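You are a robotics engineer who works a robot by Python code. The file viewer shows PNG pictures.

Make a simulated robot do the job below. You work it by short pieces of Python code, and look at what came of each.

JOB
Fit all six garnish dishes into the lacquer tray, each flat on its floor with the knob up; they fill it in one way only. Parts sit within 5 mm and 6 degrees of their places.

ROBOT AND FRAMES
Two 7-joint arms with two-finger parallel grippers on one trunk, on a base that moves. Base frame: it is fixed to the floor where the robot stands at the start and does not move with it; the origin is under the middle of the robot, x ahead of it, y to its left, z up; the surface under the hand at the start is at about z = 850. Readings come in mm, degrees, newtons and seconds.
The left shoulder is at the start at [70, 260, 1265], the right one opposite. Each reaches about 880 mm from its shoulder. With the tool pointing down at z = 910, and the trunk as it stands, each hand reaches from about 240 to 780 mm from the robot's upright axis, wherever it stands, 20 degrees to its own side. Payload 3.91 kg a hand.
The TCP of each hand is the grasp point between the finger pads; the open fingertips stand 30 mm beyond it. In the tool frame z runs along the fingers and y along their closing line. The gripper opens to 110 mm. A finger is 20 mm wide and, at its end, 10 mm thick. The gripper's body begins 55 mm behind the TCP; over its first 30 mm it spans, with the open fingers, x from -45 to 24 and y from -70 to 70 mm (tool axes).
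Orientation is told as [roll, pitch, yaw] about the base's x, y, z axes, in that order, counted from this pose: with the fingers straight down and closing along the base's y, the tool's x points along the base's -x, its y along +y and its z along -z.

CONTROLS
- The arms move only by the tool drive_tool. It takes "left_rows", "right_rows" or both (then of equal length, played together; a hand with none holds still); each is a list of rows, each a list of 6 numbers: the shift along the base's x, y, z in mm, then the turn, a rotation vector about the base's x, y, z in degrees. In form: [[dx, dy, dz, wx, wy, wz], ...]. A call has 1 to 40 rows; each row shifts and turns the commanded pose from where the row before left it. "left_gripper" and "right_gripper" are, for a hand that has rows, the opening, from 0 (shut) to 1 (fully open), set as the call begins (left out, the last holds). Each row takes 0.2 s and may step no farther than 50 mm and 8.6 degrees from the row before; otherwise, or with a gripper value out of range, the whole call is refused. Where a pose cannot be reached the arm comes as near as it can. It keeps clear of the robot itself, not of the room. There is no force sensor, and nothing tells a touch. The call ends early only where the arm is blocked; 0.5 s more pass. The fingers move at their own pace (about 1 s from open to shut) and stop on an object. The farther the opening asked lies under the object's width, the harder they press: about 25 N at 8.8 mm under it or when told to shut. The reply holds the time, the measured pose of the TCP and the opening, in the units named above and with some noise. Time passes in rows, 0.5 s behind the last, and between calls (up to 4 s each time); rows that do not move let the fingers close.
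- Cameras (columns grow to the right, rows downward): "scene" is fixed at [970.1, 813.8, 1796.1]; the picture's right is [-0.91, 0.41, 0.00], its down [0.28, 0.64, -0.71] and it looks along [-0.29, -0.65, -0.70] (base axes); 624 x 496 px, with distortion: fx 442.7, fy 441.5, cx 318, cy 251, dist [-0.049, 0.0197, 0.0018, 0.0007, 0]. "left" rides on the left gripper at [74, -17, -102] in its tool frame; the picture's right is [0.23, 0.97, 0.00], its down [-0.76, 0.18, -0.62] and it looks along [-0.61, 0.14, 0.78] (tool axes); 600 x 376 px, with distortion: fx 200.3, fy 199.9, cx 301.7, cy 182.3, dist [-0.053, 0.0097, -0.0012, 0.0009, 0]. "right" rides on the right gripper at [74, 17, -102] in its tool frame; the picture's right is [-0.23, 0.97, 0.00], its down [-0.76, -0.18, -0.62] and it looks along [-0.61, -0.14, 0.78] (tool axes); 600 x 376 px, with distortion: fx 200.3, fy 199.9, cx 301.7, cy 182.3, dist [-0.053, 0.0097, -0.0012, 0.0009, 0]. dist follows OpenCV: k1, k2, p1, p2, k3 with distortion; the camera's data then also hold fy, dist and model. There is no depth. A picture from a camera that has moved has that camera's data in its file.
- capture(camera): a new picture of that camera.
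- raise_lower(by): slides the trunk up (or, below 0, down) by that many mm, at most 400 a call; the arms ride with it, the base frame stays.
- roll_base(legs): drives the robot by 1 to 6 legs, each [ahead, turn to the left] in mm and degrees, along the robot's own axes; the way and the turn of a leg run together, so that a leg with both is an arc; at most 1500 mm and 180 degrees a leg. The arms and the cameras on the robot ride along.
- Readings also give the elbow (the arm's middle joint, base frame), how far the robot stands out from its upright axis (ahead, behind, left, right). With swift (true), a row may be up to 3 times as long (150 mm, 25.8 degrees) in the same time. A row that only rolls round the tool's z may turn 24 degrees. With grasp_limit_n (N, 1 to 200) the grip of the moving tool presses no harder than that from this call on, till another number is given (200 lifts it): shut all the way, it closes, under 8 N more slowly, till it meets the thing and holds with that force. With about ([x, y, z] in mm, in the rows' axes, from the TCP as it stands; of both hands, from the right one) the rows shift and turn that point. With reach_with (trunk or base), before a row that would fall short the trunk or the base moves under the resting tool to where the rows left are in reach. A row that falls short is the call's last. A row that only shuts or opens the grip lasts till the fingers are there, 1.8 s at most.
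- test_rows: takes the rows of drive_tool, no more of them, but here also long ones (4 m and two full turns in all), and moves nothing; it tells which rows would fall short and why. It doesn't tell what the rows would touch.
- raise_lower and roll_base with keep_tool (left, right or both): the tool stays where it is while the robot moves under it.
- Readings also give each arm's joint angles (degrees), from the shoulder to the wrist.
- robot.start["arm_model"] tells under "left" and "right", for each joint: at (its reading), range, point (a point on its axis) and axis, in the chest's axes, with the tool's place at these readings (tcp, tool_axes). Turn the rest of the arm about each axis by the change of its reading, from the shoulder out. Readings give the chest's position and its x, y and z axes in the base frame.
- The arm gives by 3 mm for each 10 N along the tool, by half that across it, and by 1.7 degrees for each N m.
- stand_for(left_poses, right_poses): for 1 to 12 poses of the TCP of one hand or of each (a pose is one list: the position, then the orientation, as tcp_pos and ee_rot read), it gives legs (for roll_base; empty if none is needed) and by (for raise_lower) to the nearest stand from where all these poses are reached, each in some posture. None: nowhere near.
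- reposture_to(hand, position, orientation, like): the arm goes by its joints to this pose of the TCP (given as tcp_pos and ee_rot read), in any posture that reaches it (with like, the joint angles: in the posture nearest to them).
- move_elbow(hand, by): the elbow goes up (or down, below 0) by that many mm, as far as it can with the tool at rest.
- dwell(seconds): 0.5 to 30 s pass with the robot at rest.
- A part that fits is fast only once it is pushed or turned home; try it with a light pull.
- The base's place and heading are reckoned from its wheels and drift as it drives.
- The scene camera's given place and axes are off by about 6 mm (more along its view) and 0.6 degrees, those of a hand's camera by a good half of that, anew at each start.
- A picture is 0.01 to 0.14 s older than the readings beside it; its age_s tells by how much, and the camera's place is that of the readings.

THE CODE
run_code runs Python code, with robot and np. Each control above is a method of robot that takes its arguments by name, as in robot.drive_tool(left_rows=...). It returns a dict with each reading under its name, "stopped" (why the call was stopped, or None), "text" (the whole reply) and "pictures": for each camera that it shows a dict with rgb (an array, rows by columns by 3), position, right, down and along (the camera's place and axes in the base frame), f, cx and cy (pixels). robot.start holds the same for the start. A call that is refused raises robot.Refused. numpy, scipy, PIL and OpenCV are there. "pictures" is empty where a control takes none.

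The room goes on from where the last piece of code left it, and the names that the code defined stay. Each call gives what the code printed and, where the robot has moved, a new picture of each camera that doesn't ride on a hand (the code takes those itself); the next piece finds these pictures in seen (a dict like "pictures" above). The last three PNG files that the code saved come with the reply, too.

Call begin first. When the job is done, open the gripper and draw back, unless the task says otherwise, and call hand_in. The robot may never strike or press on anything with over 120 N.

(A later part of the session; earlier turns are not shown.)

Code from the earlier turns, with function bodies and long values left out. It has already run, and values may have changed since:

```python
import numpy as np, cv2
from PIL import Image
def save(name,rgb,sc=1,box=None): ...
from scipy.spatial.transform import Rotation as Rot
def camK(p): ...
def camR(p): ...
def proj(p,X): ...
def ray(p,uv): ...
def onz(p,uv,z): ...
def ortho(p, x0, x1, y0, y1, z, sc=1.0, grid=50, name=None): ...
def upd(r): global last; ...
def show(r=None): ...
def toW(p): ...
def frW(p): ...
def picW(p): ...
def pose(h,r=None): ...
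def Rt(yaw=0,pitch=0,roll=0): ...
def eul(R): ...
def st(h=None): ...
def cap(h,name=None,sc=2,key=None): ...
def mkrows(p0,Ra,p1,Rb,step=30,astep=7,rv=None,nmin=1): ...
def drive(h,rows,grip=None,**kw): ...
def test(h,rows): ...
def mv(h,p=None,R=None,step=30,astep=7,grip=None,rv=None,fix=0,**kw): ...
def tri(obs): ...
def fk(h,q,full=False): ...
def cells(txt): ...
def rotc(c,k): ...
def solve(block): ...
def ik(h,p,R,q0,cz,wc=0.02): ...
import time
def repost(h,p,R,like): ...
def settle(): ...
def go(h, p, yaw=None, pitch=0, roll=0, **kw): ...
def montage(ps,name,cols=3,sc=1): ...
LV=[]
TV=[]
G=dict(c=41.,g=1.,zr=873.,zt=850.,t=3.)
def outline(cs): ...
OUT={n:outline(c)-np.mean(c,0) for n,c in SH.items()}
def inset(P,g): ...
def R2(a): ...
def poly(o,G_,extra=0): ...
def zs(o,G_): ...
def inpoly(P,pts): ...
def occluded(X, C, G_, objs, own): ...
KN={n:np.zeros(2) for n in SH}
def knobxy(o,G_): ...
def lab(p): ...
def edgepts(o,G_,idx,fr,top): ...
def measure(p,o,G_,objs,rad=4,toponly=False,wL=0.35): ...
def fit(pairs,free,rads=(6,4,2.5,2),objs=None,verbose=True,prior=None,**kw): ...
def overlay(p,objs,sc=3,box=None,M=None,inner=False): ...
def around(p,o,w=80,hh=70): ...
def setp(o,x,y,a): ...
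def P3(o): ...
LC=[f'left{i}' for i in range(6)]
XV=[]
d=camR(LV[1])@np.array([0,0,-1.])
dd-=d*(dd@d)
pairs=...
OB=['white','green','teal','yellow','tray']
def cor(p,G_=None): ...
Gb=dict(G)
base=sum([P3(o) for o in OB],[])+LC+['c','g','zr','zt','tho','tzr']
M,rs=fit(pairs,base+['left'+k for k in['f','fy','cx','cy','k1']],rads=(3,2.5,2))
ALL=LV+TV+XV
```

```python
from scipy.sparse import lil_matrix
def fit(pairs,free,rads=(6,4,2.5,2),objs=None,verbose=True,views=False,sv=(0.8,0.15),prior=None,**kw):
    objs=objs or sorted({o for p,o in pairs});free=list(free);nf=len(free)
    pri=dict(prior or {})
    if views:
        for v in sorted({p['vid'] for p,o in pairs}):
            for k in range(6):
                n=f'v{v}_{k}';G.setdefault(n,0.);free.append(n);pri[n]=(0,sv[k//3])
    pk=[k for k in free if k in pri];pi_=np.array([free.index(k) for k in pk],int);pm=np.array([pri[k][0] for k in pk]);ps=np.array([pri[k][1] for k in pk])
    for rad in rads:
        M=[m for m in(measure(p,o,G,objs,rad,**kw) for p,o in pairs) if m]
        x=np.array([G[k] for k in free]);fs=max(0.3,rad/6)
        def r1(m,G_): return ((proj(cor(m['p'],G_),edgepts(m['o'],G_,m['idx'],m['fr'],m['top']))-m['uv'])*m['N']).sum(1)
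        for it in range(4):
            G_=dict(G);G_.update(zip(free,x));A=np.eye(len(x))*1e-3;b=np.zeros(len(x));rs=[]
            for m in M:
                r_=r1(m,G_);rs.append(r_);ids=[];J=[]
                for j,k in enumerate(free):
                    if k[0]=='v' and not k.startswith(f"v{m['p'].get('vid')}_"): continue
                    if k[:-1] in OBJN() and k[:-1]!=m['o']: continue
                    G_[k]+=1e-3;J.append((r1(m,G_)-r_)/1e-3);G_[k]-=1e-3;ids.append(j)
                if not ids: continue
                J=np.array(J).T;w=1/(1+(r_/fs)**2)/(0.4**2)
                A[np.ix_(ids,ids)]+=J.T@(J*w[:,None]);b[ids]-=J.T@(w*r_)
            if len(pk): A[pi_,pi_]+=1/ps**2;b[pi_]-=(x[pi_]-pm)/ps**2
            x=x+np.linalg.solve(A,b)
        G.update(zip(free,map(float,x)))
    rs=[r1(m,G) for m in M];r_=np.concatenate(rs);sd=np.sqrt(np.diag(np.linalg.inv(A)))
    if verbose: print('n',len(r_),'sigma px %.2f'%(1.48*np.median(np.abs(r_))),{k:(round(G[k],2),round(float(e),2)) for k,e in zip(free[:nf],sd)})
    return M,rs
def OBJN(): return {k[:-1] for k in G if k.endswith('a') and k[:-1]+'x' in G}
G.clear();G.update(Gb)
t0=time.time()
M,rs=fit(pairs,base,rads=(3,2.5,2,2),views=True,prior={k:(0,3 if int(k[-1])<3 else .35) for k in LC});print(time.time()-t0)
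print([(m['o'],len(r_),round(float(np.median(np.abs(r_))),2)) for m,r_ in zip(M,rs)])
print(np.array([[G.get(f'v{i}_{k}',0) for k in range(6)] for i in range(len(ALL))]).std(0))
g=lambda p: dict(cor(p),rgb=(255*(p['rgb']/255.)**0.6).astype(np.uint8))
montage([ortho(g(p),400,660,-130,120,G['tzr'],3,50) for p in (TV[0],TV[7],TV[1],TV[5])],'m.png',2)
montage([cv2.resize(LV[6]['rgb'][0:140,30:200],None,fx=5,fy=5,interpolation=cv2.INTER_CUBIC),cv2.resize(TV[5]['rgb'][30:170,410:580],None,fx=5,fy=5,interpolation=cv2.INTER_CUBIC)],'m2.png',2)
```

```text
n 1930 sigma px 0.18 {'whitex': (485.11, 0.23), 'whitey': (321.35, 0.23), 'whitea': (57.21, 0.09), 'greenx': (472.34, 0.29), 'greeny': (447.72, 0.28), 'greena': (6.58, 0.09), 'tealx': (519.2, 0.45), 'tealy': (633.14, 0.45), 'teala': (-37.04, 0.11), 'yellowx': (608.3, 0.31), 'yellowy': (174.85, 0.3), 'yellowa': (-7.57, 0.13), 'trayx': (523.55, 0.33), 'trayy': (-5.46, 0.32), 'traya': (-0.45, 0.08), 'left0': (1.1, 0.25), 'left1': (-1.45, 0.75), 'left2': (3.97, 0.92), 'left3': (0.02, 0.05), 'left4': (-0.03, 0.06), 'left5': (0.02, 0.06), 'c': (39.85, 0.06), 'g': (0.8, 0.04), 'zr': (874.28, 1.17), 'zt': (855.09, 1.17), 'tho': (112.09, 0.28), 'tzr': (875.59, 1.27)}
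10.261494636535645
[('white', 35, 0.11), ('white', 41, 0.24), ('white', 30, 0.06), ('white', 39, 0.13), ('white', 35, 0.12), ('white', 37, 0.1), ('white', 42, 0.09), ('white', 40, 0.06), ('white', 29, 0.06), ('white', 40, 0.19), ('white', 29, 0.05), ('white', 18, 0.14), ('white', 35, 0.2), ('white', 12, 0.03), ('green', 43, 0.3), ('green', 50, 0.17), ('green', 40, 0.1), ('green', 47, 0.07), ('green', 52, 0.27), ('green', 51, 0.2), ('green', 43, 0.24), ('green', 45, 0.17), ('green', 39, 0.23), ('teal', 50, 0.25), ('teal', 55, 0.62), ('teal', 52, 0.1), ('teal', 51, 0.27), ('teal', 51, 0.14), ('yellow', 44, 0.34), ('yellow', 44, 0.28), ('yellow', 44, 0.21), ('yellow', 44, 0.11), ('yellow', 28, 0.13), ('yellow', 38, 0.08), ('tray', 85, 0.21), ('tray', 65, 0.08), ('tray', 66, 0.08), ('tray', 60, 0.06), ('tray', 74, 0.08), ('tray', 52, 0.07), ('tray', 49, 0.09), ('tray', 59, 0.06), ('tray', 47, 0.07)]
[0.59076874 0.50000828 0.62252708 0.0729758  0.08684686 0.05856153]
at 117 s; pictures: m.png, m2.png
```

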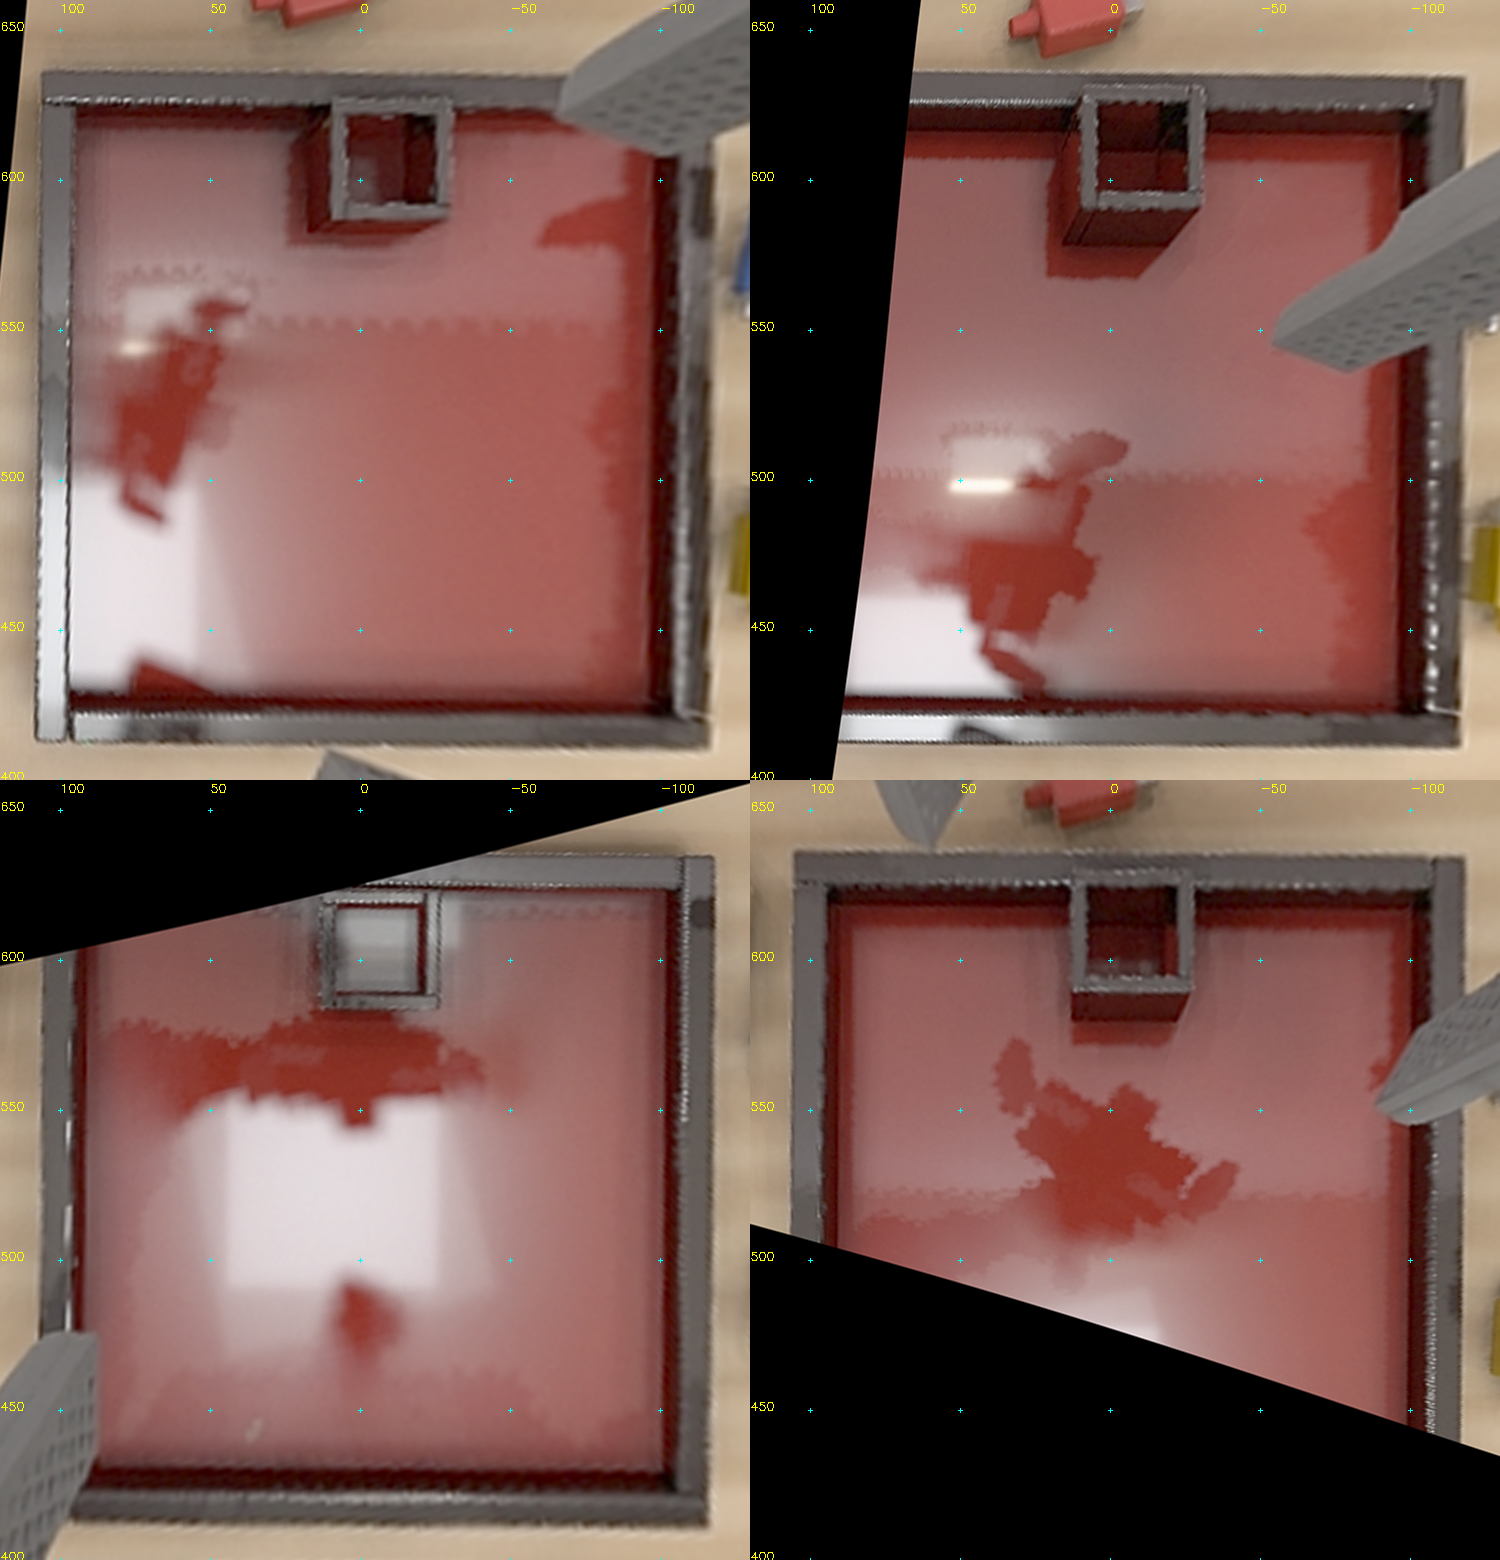

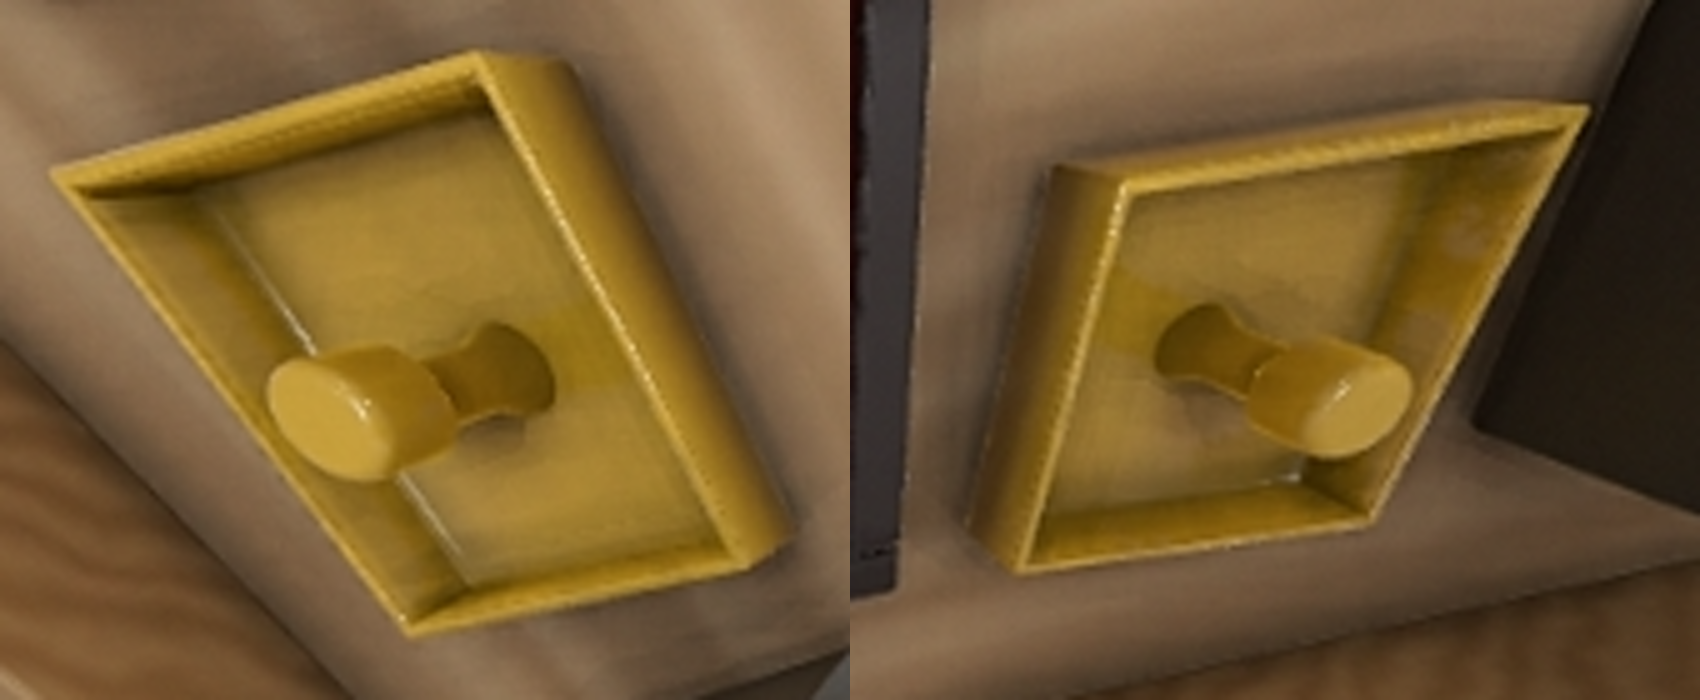

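```python
G.update(kr=9.,kz=896.,kz0=880.)
def circ(c,r,z,n=40):
    a=np.linspace(0,2*np.pi,n,endpoint=False);return np.c_[c[0]+r*np.cos(a),c[1]+r*np.sin(a),np.full(n,z)]
def knobview(p,o,sc=8,w=26):
    q=cor(p);k=knobxy(o,G);dz=G.get(o+'z',0);u=proj(q,np.r_[k,880+dz]);x0=int(np.clip(u[0]-w,0,600-2*w));y0=int(np.clip(u[1]-w,0,376-2*w))
    im=cv2.resize(p['rgb'][y0:y0+2*w,x0:x0+2*w],None,fx=sc,fy=sc,interpolation=cv2.INTER_CUBIC)
    for r_,z,col in((G['kr'],G['kz'],(255,0,255)),(G['kr'],G['kz0'],(0,255,255)),(7,856,(255,0,0))):
        for v in proj(q,circ(k,r_,z+dz,24)): cv2.circle(im,tuple(((v-[x0,y0]+.5)*sc-.5).round().astype(int)),1,col,-1)
    return im
montage([knobview(p,'yellow') for p in (LV[6],TV[5],TV[6],LV[3])]+[knobview(p,'white') for p in (LV[1],LV[2],LV[3],LV[5])]+[knobview(p,'green') for p in (XV[5],XV[6],LV[4],XV[3])]+[knobview(p,'teal') for p in (XV[7],XV[8],XV[9],XV[5])],'m.png',4)
```

```text
at 117 s; pictures: m.png
```

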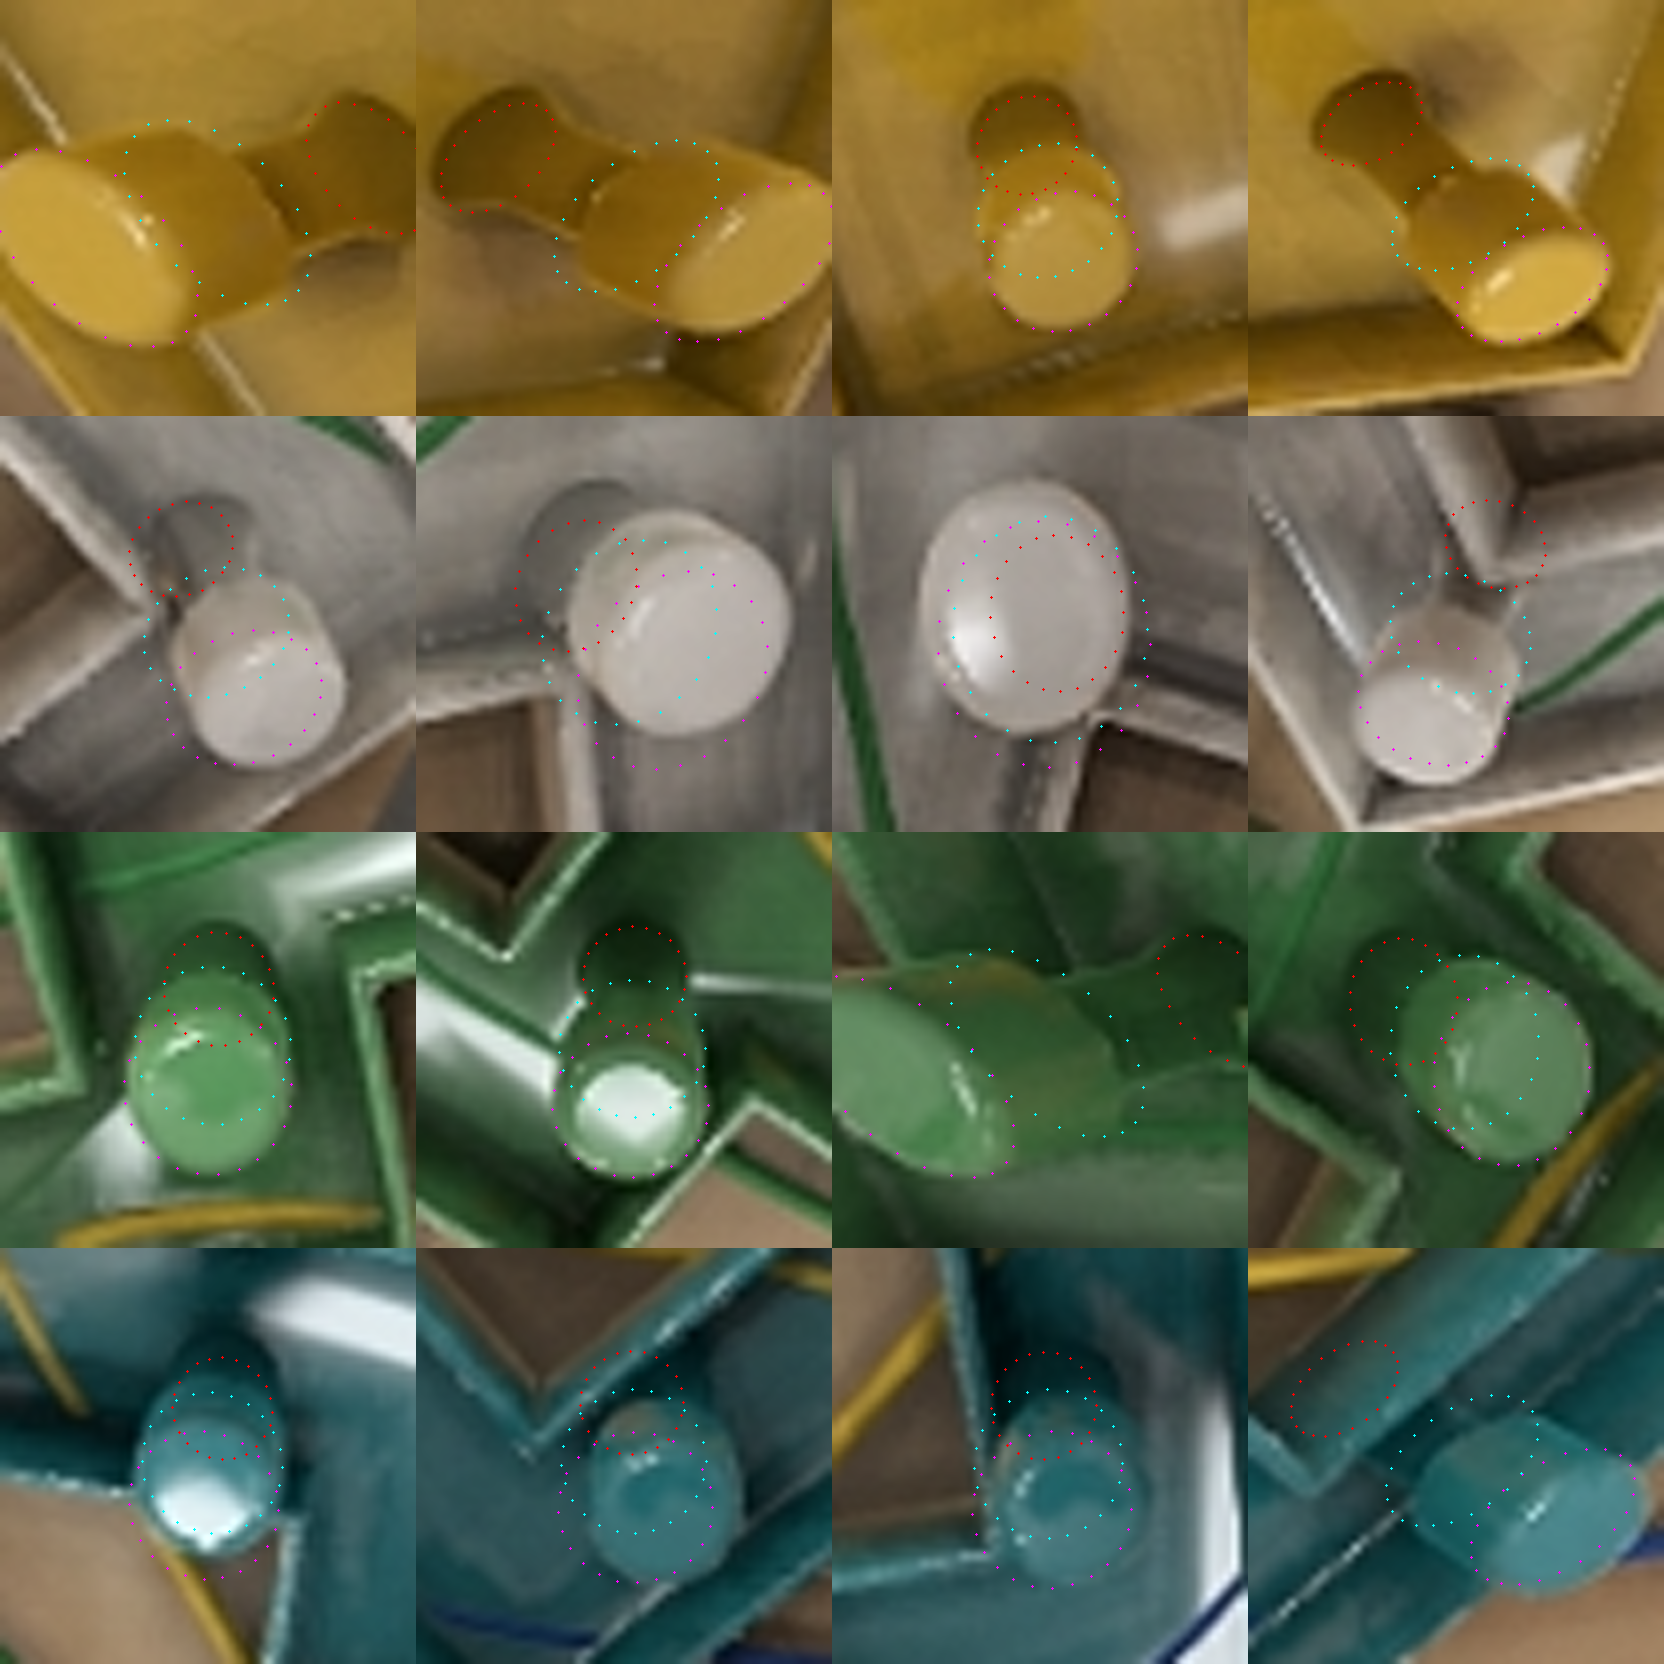

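```python
G['kz0']=882.
def knoboff(o,lst):
    out=[]
    for p,d in lst:
        q=cor(p);k=knobxy(o,G);u=proj(q,np.r_[k,G['kz']])+np.array(d)/8
        out.append(R2(-G[o+'a'])@(onz(q,u,G['kz'])[0,:2]-[G[o+'x'],G[o+'y']]))
    print(np.round(out,1));return np.mean(out,0)
KN['white']=knoboff('white',[(LV[1],(21,3)),(LV[2],(25,-28)),(LV[3],(-20,-33)),(LV[5],(-3,20))])
KN['teal']=knoboff('teal',[(XV[7],(3,-22)),(XV[8],(28,3)),(XV[9],(20,0)),(XV[5],(30,5))])
print(KN,OUT['teal']*40,OUT['white']*40)
RV=[]
for p,yaw,pi,ro in [([520,-520,1040],45,0,0),([560,-540,970],0,0,0),([550,-540,970],70,0,0),([540,-540,970],140,0,0),([520,-530,970],210,0,0),([520,-540,1000],280,0,0),([500,-520,1000],90,0,20),([500,-520,1000],60,0,-20),([500,-520,1000],40,20,0),([460,-430,990],60,0,0),([460,-430,990],0,0,0)]:
    go('right',p,yaw,pi,ro);settle();RV.append(cap('right'));st('right')
montage(RV,'m.png')
```

```text
[[2.1 1.5]
 [2.4 2. ]
 [1.9 2.2]
 [1.6 2.6]]
[[ 0.   2.7]
 [-2.3  2.4]
 [ 0.4  2.2]
 [-1.6  3.9]]
{'yellow': array([0., 0.]), 'white': array([1.98175913, 2.10576662]), 'green': array([0., 0.]), 'teal': array([-0.87577892,  2.80878213]), 'blue': array([0., 0.]), 'orange': array([0., 0.])} [[-70. -10.]
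 [ 10. -10.]
 [ 10. -50.]
 [ 50. -50.]
 [ 50.  30.]
 [-70.  30.]] [[-46.66666667  -6.66666667]
 [ -6.66666667  -6.66666667]
 [ -6.66666667 -46.66666667]
 [ 33.33333333 -46.66666667]
 [ 33.33333333  33.33333333]
 [-46.66666667  33.33333333]]
right p [ 520.4 -517.9 1040.7] rpy [-0.1 -0.1 45.2] grip 110.3 q [125.5, 61.3, -137.2, 99.0, -72.4, 13.6, 77.8] elb [ 298. -582. 1365.] stopped None
right p [ 559.8 -540.6  967.9] rpy [ 0.3  0.  -0.1] grip 110.3 q [107.4, 58.3, -128.1, 83.3, -67.7, 11.9, 114.2] elb [ 339. -574. 1314.] stopped None
right p [ 550.1 -539.4  970.4] rpy [-0.1 -0.1 69.7] grip 110.3 q [108.2, 59.8, -128.0, 86.0, -68.4, 10.4, 45.4] elb [ 329. -576. 1316.] stopped None
right p [ 540.1 -540.2  970.1] rpy [1.000e-01 2.000e-01 1.402e+02] grip 110.3 q [109.5, 61.3, -128.8, 88.6, -68.7, 9.5, -24.1] elb [ 318. -582. 1313.] stopped None
right p [ 519.8 -529.5  970.8] rpy [  -0.2    0.2 -150.1] grip 110.3 q [108.7, 64.4, -126.3, 94.6, -70.0, 6.5, -91.2] elb [ 304. -590. 1312.] stopped None
right p [ 520.  -540.8  999.8] rpy [  0.3   0.1 -80.1] grip 110.3 q [116.2, 64.1, -131.8, 94.0, -71.1, 9.9, -162.5] elb [ 300. -591. 1336.] stopped None
right p [ 501.2 -521.5  998.6] rpy [19.7 -0.2 89.9] grip 110.3 q [112.3, 50.6, -137.6, 83.2, -80.4, 26.7, 23.9] elb [ 367. -541. 1345.] stopped None
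right p [ 498.8 -519.3 1000.5] rpy [-20.1  -0.2  60.4] grip 110.3 q [117.9, 73.8, -128.7, 118.2, -69.5, -17.7, 70.6] elb [ 245. -620. 1309.] stopped None
right p [ 500.9 -519.3 1000.8] rpy [ 0.4 20.2 40.1] grip 110.3 q [113.8, 49.6, -137.0, 93.4, -81.6, 13.3, 86.1] elb [ 371. -539. 1353.] stopped None
right p [ 459.2 -429.5  989.3] rpy [-0.3  0.  59.8] grip 110.3 q [116.4, 62.5, -130.8, 121.9, -69.3, 0.9, 85.6] elb [ 309. -587. 1338.] stopped None
right p [ 459.6 -431.   991.2] rpy [-0.1  0.2  0.2] grip 110.3 q [115.4, 63.0, -129.1, 121.1, -70.5, 1.6, 144.3] elb [ 304. -590. 1334.] stopped None
at 147 s; pictures: scene, m.png
```

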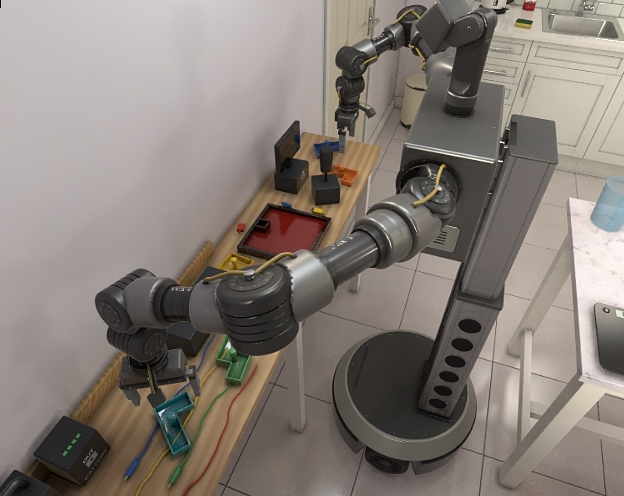

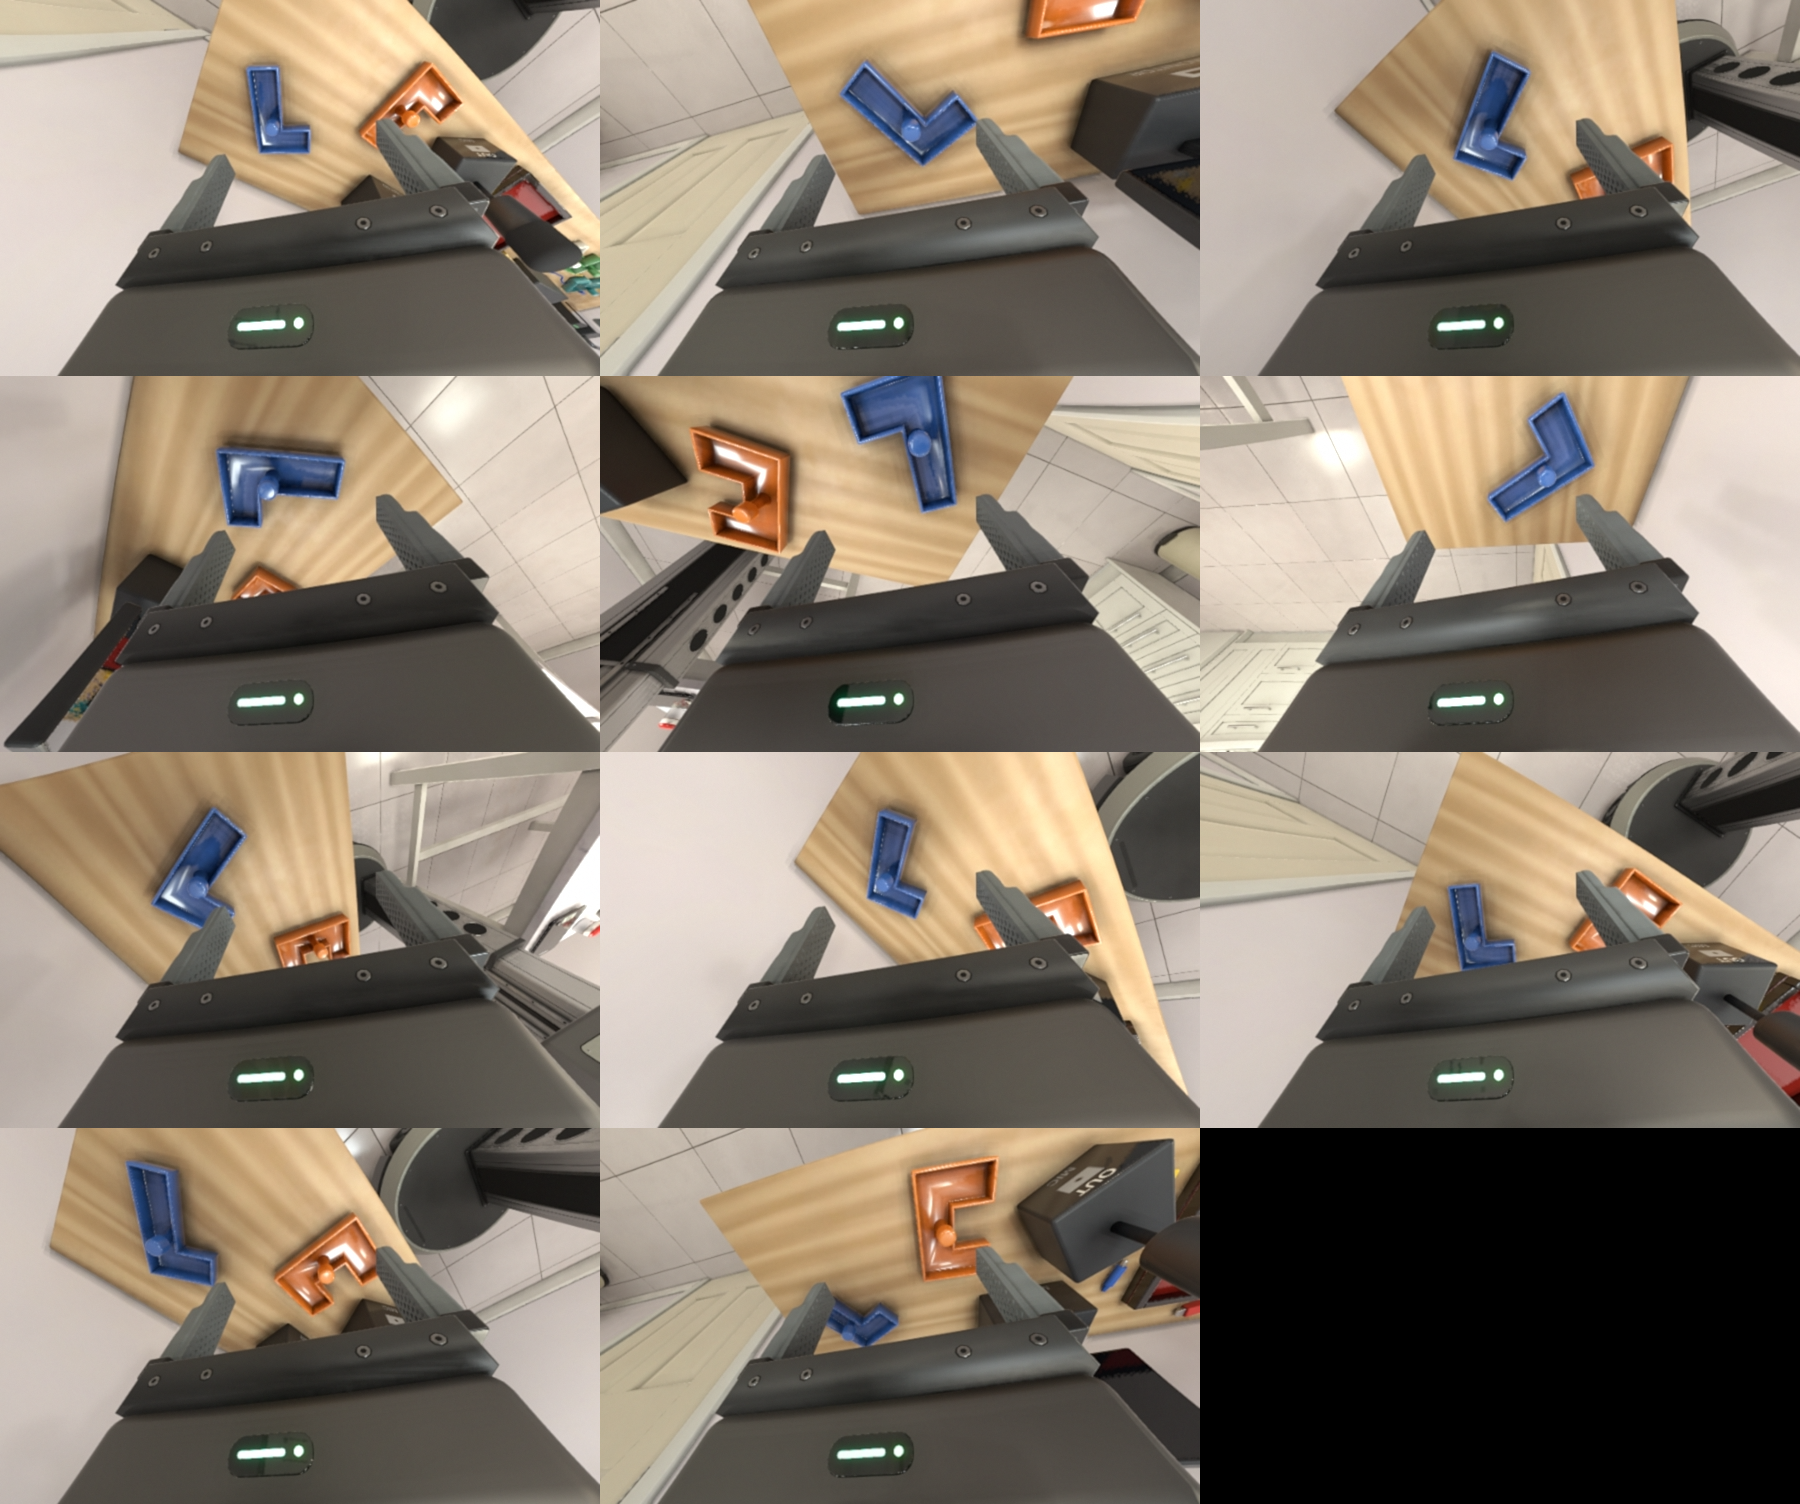

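```python
def reg(p):
    p['vid']=len(ALL);ALL.append(p);return p
for p in RV: reg(p)
KN['teal']=np.array([0,3.]);KN['blue']=np.array([0,-3.]);KN['orange']=np.array([0,-9.])
RC=[f'right{i}' for i in range(6)]
setp('blue',562,-530,31);setp('orange',462,-376,-2)
fit([(p,'blue') for p in RV[:9]],P3('blue'),rads=(10,7,5))
fit([(p,'orange') for p in [RV[0],RV[4],RV[9],RV[10]]],P3('orange'),rads=(10,7,5))
pr2=[(p,'blue') for p in RV[:10]]+[(p,'orange') for p in [RV[0],RV[1],RV[4],RV[6],RV[7],RV[8],RV[9],RV[10]]]
fit(pr2,P3('blue')+P3('orange')+RC,rads=(6,4),prior={k:(0,3 if int(k[-1])<3 else .35) for k in RC})
Gs=dict(G)
M,rs=fit(pr2,P3('blue')+P3('orange')+RC+['zr','zt','c','g'],rads=(4,3,2),views=True,prior={k:(0,3 if int(k[-1])<3 else .35) for k in RC})
for k in('zr','zt','c','g'): G[k]=Gs[k]
M,rs=fit(pr2,P3('blue')+P3('orange')+RC,rads=(4,3,2),views=True,prior={k:(0,3 if int(k[-1])<3 else .35) for k in RC})
print([(m['o'],len(r_),round(float(np.median(np.abs(r_))),2)) for m,r_ in zip(M,rs)])
print(np.array([[G.get(f"v{p['vid']}_{k}",0) for k in range(6)] for p in RV]).round(1))
montage([overlay(p,[o],3,around(p,o),M) for p,o in pr2[1:5]+[pr2[10],pr2[12],pr2[16],pr2[17]]],'m.png',4)
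montage([knobview(p,'blue') for p in RV[1:5]]+[knobview(p,'orange') for p in (RV[0],RV[4],RV[9],RV[10])],'m2.png',4)
```

```text
n 416 sigma px 1.58 {'bluex': (568.74, 0.06), 'bluey': (-532.45, 0.05), 'bluea': (32.16, 0.06)}
n 190 sigma px 1.42 {'orangex': (463.91, 0.07), 'orangey': (-377.81, 0.07), 'orangea': (-3.85, 0.1)}
n 822 sigma px 0.75 {'bluex': (568.65, 0.05), 'bluey': (-529.12, 0.05), 'bluea': (31.9, 0.06), 'orangex': (463.82, 0.1), 'orangey': (-373.86, 0.07), 'orangea': (-3.95, 0.08), 'right0': (1.06, 0.16), 'right1': (2.12, 0.22), 'right2': (-0.31, 0.11), 'right3': (0.15, 0.05), 'right4': (-0.34, 0.04), 'right5': (-0.48, 0.03)}
n 826 sigma px 0.24 {'bluex': (568.27, 0.44), 'bluey': (-528.57, 0.4), 'bluea': (31.96, 0.23), 'orangex': (464.35, 0.69), 'orangey': (-375.79, 0.87), 'orangea': (-3.82, 0.23), 'right0': (0.74, 0.49), 'right1': (1.46, 1.05), 'right2': (-1.21, 1.31), 'right3': (0.61, 0.11), 'right4': (-0.39, 0.14), 'right5': (-0.42, 0.19), 'zr': (875.44, 1.74), 'zt': (862.32, 1.76), 'c': (40.03, 0.23), 'g': (0.7, 0.05)}
n 818 sigma px 0.25 {'bluex': (568.97, 0.35), 'bluey': (-528.7, 0.39), 'bluea': (31.97, 0.23), 'orangex': (463.45, 0.65), 'orangey': (-372.79, 0.42), 'orangea': (-3.76, 0.23), 'right0': (2.26, 0.51), 'right1': (1.11, 0.5), 'right2': (-1.34, 0.31), 'right3': (0.51, 0.11), 'right4': (-0.2, 0.15), 'right5': (-0.22, 0.19)}
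[('blue', 56, 0.12), ('blue', 53, 0.12), ('blue', 54, 0.22), ('blue', 51, 0.33), ('blue', 44, 0.19), ('blue', 56, 0.11), ('blue', 45, 0.1), ('blue', 56, 0.12), ('blue', 44, 0.17), ('blue', 54, 0.24), ('orange', 41, 0.2), ('orange', 15, 0.18), ('orange', 57, 0.28), ('orange', 39, 0.14), ('orange', 25, 0.14), ('orange', 24, 0.1), ('orange', 50, 0.25), ('orange', 54, 0.1)]
[[-0.2 -0.4  1.3  0.1  0.1  0.1]
 [ 0.1  0.1  0.2 -0.1 -0.  -0. ]
 [ 1.3  0.2 -0.9  0.1 -0.1  0. ]
 [ 0.4 -1.   1.  -0.1 -0.1  0.1]
 [ 0.4 -0.2 -0.6  0.3  0.1 -0. ]
 [-1.  -0.3 -0.1 -0.   0.1 -0.1]
 [-0.2 -0.1 -1.1 -0.   0.1  0.1]
 [-0.7  0.2  2.1  0.3  0.  -0.2]
 [ 0.4  0.4 -1.6  0.   0.  -0.1]
 [-0.7  0.1  0.2  0.   0.1 -0.1]
 [ 0.2  1.  -0.8  0.1 -0.   0.1]]
at 147 s; pictures: m.png, m2.png
```

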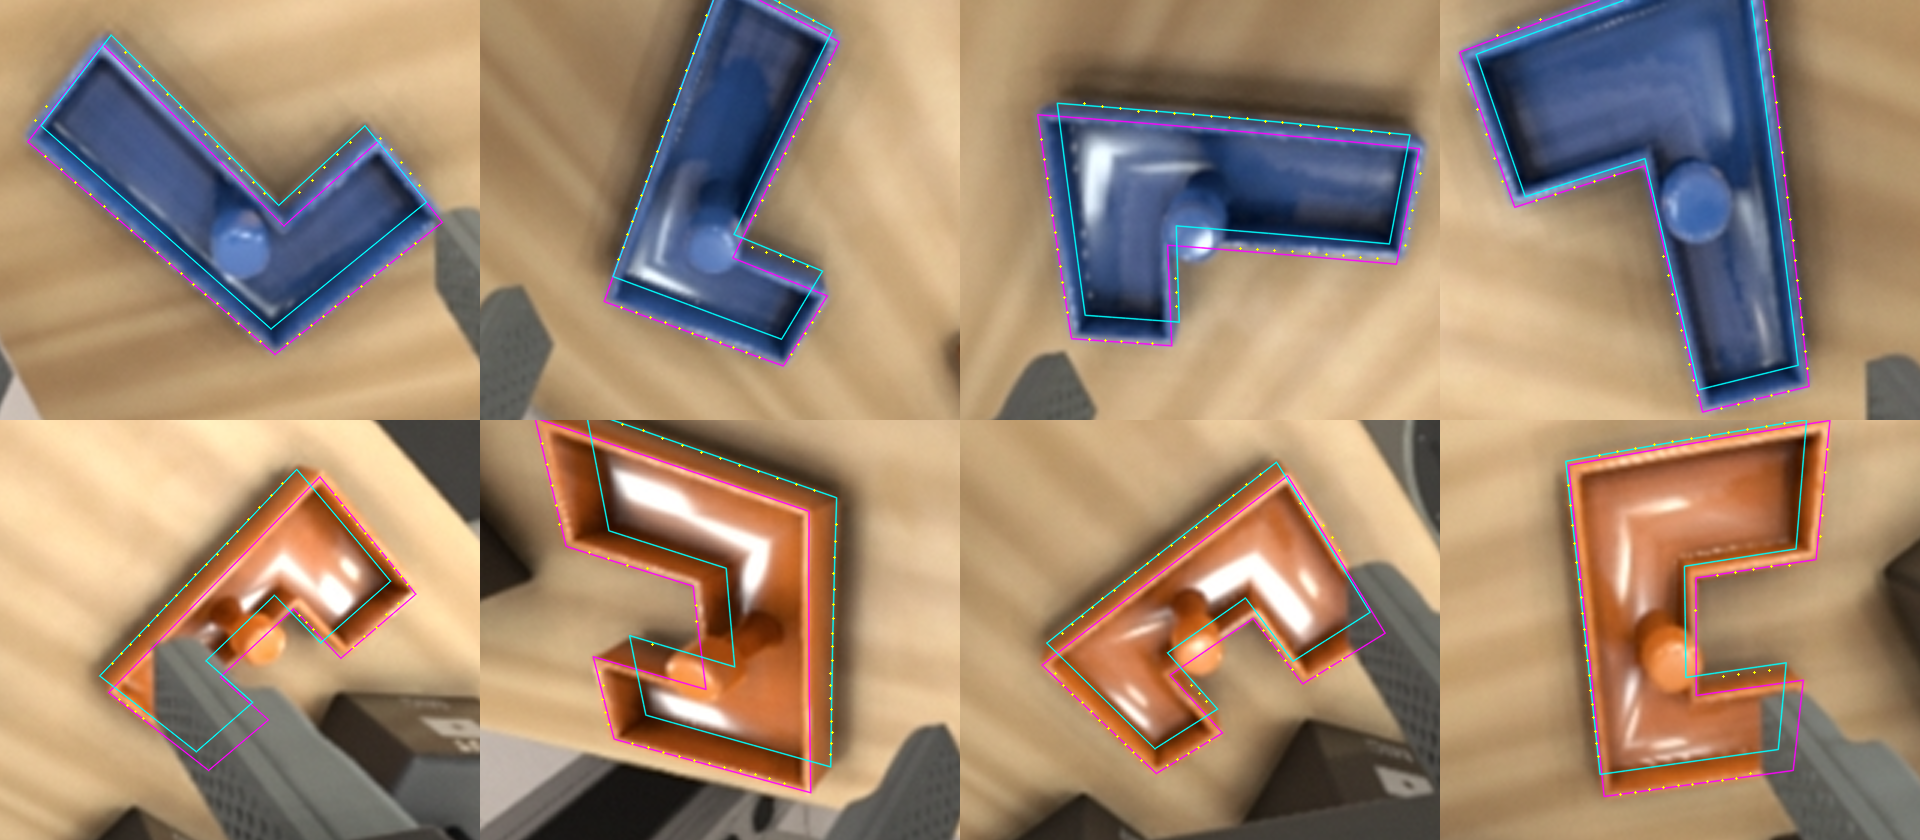

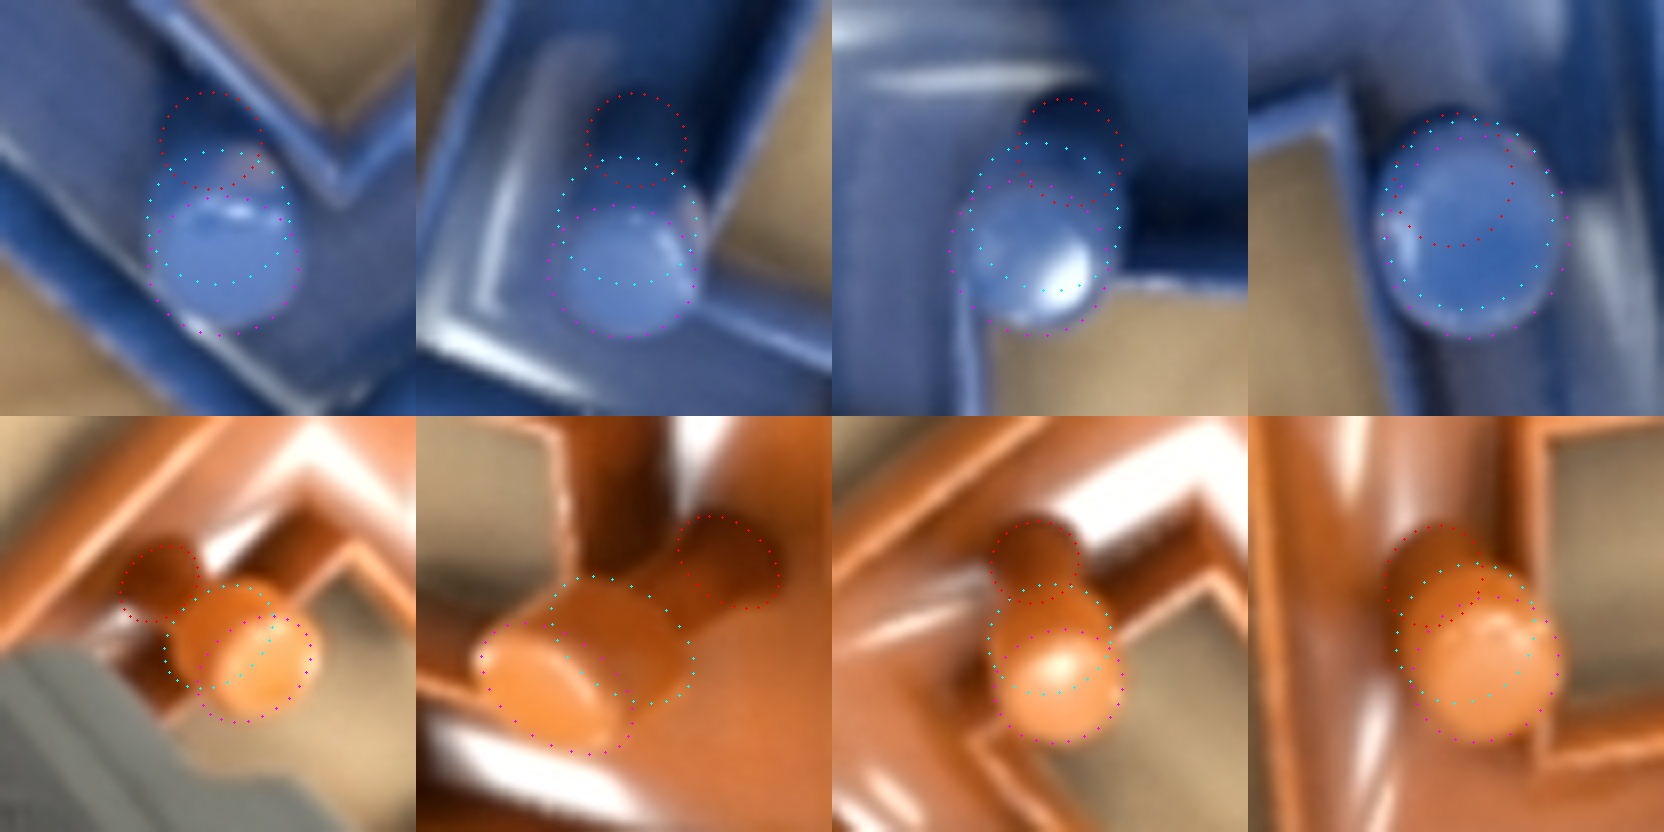

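```python
KN['blue']=np.array([0,-2.6]);KN['orange']=np.array([0,-8.5]);KN['teal']=np.array([0,2.7])
BODY={'left':[(262,400),(375,418),(780,478),(908,490),(985,607),(975,615),(1062,752),(0,752),(0,717),(180,540),(165,517)],
'right':[(297,465),(428,455),(812,390),(915,372),(998,475),(985,497),(1030,520),(1200,735),(1200,752),(115,752),(245,580),(232,570)]}
def mkmask(p):
    h=p['hand'];m=np.zeros((376,600),np.uint8);cv2.fillPoly(m,[(np.array(BODY[h])/2).round().astype(np.int32)],1)
    q=cor(dict(p,vid=None));w=p['grip']/2
    for sg in(1,-1):
        for pts in([(x,sg*(w+y),z) for x in(-11,11) for y,z in((-0.5,31),(11,31),(-0.5,-55),(16,5),(22,-55))],[(x,sg*(w+y),z) for x in(-16,16) for y in(-2,30) for z in(-38,-55)]):
            uv=proj(q,p['tcp']+np.array(pts)@p['Rtool'].T);uv=uv[uv[:,0]>-5000]
            cv2.fillConvexPoly(m,cv2.convexHull(uv.round().astype(np.int32)),1)
    return cv2.dilate(m,np.ones((7,7),np.uint8))
def look(h):
    settle();p=reg(cap(h));p['mask']=mkmask(p);return p
def tilt(o,G_):
    return Rot.from_rotvec(np.radians([G_.get(o+'p',0),G_.get(o+'q',0),0])).as_matrix()
def tilted(o,G_,X):
    if o+'p' not in G_: return X
    c=np.r_[G_[o+'x'],G_[o+'y'],zs(o,G_)[1]];return (X-c)@tilt(o,G_).T+c
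def edgepts(o,G_,idx,fr,top):
    P=poly(o,G_);z0,z1=zs(o,G_);Q=P[idx]+(P[(idx+1)%len(P)]-P[idx])*fr[:,None]
    return tilted(o,G_,np.c_[Q,np.where(top,z1,z0)])
def showmask(p,im,sc):
    cs,_=cv2.findContours(cv2.resize(p['mask'],None,fx=sc,fy=sc,interpolation=cv2.INTER_NEAREST),cv2.RETR_LIST,cv2.CHAIN_APPROX_SIMPLE);cv2.drawContours(im,cs,-1,(255,128,0),1);return im
def ov(p,objs,M=None,name='v.png',sc=3):
    im=showmask(p,overlay(p,objs,sc,None,M),sc)[:250*sc,60*sc:540*sc]
    if name: Image.fromarray(im).save(name)
    return im
ZG=909.
def approach(h,o,yaw,zt=990):
    k=knobxy(o,G);old=[G[x] for x in P3(o)]
    go(h,[*k,zt],yaw,grip=0.5);go(h,[*k,950],yaw,fix=1)
    p=look(h);M,rs=fit([(p,o)],P3(o),rads=(6,4,2.5));d=np.array([G[x] for x in P3(o)])-old
    print('shift',d.round(2));ov(p,[o],M,'v0.png',2)
    if np.abs(d).max()>3.5 or np.median(np.abs(rs[0]))>0.8: print('CHECK');return False
    k=knobxy(o,G);go(h,[*k,ZG+8],yaw,step=10,fix=1)
    p=look(h);M,rs=fit([(p,o)],P3(o),rads=(6,4,2.5));k=knobxy(o,G)
    go(h,[*k,ZG],yaw,step=5,fix=2);st(h)
    p=look(h);G[o+'z']=0.;M,rs=fit([(p,o)],P3(o)+[o+'z'],rads=(5,3,2.5));print('knob-tcp',(knobxy(o,G)-p['tcp'][:2]).round(2));ov(p,[o],M,'v1.png')
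    return True
approach('left','teal',-165)
```

```text
n 38 sigma px 0.38 {'tealx': (518.69, 0.1), 'tealy': (630.37, 0.12), 'teala': (-36.72, 0.17)}
shift [-0.51 -2.77  0.31]
n 35 sigma px 0.17 {'tealx': (518.26, 0.09), 'tealy': (632.57, 0.1), 'teala': (-36.79, 0.15)}
left p [520.2 633.  909. ] rpy [ 0.00e+00  1.00e-01 -1.65e+02] grip 55.3 q [92.1, 65.2, -119.8, 68.3, -64.1, 10.8, -69.5] elb [ 307.  588. 1271.] stopped None
n 33 sigma px 0.28 {'tealx': (519.02, 0.11), 'tealy': (632.2, 0.14), 'teala': (-36.61, 0.15), 'tealz': (0.39, 0.41)}
knob-tcp [0.44 1.19]
at 157 s; pictures: scene, v0.png, v1.png
```

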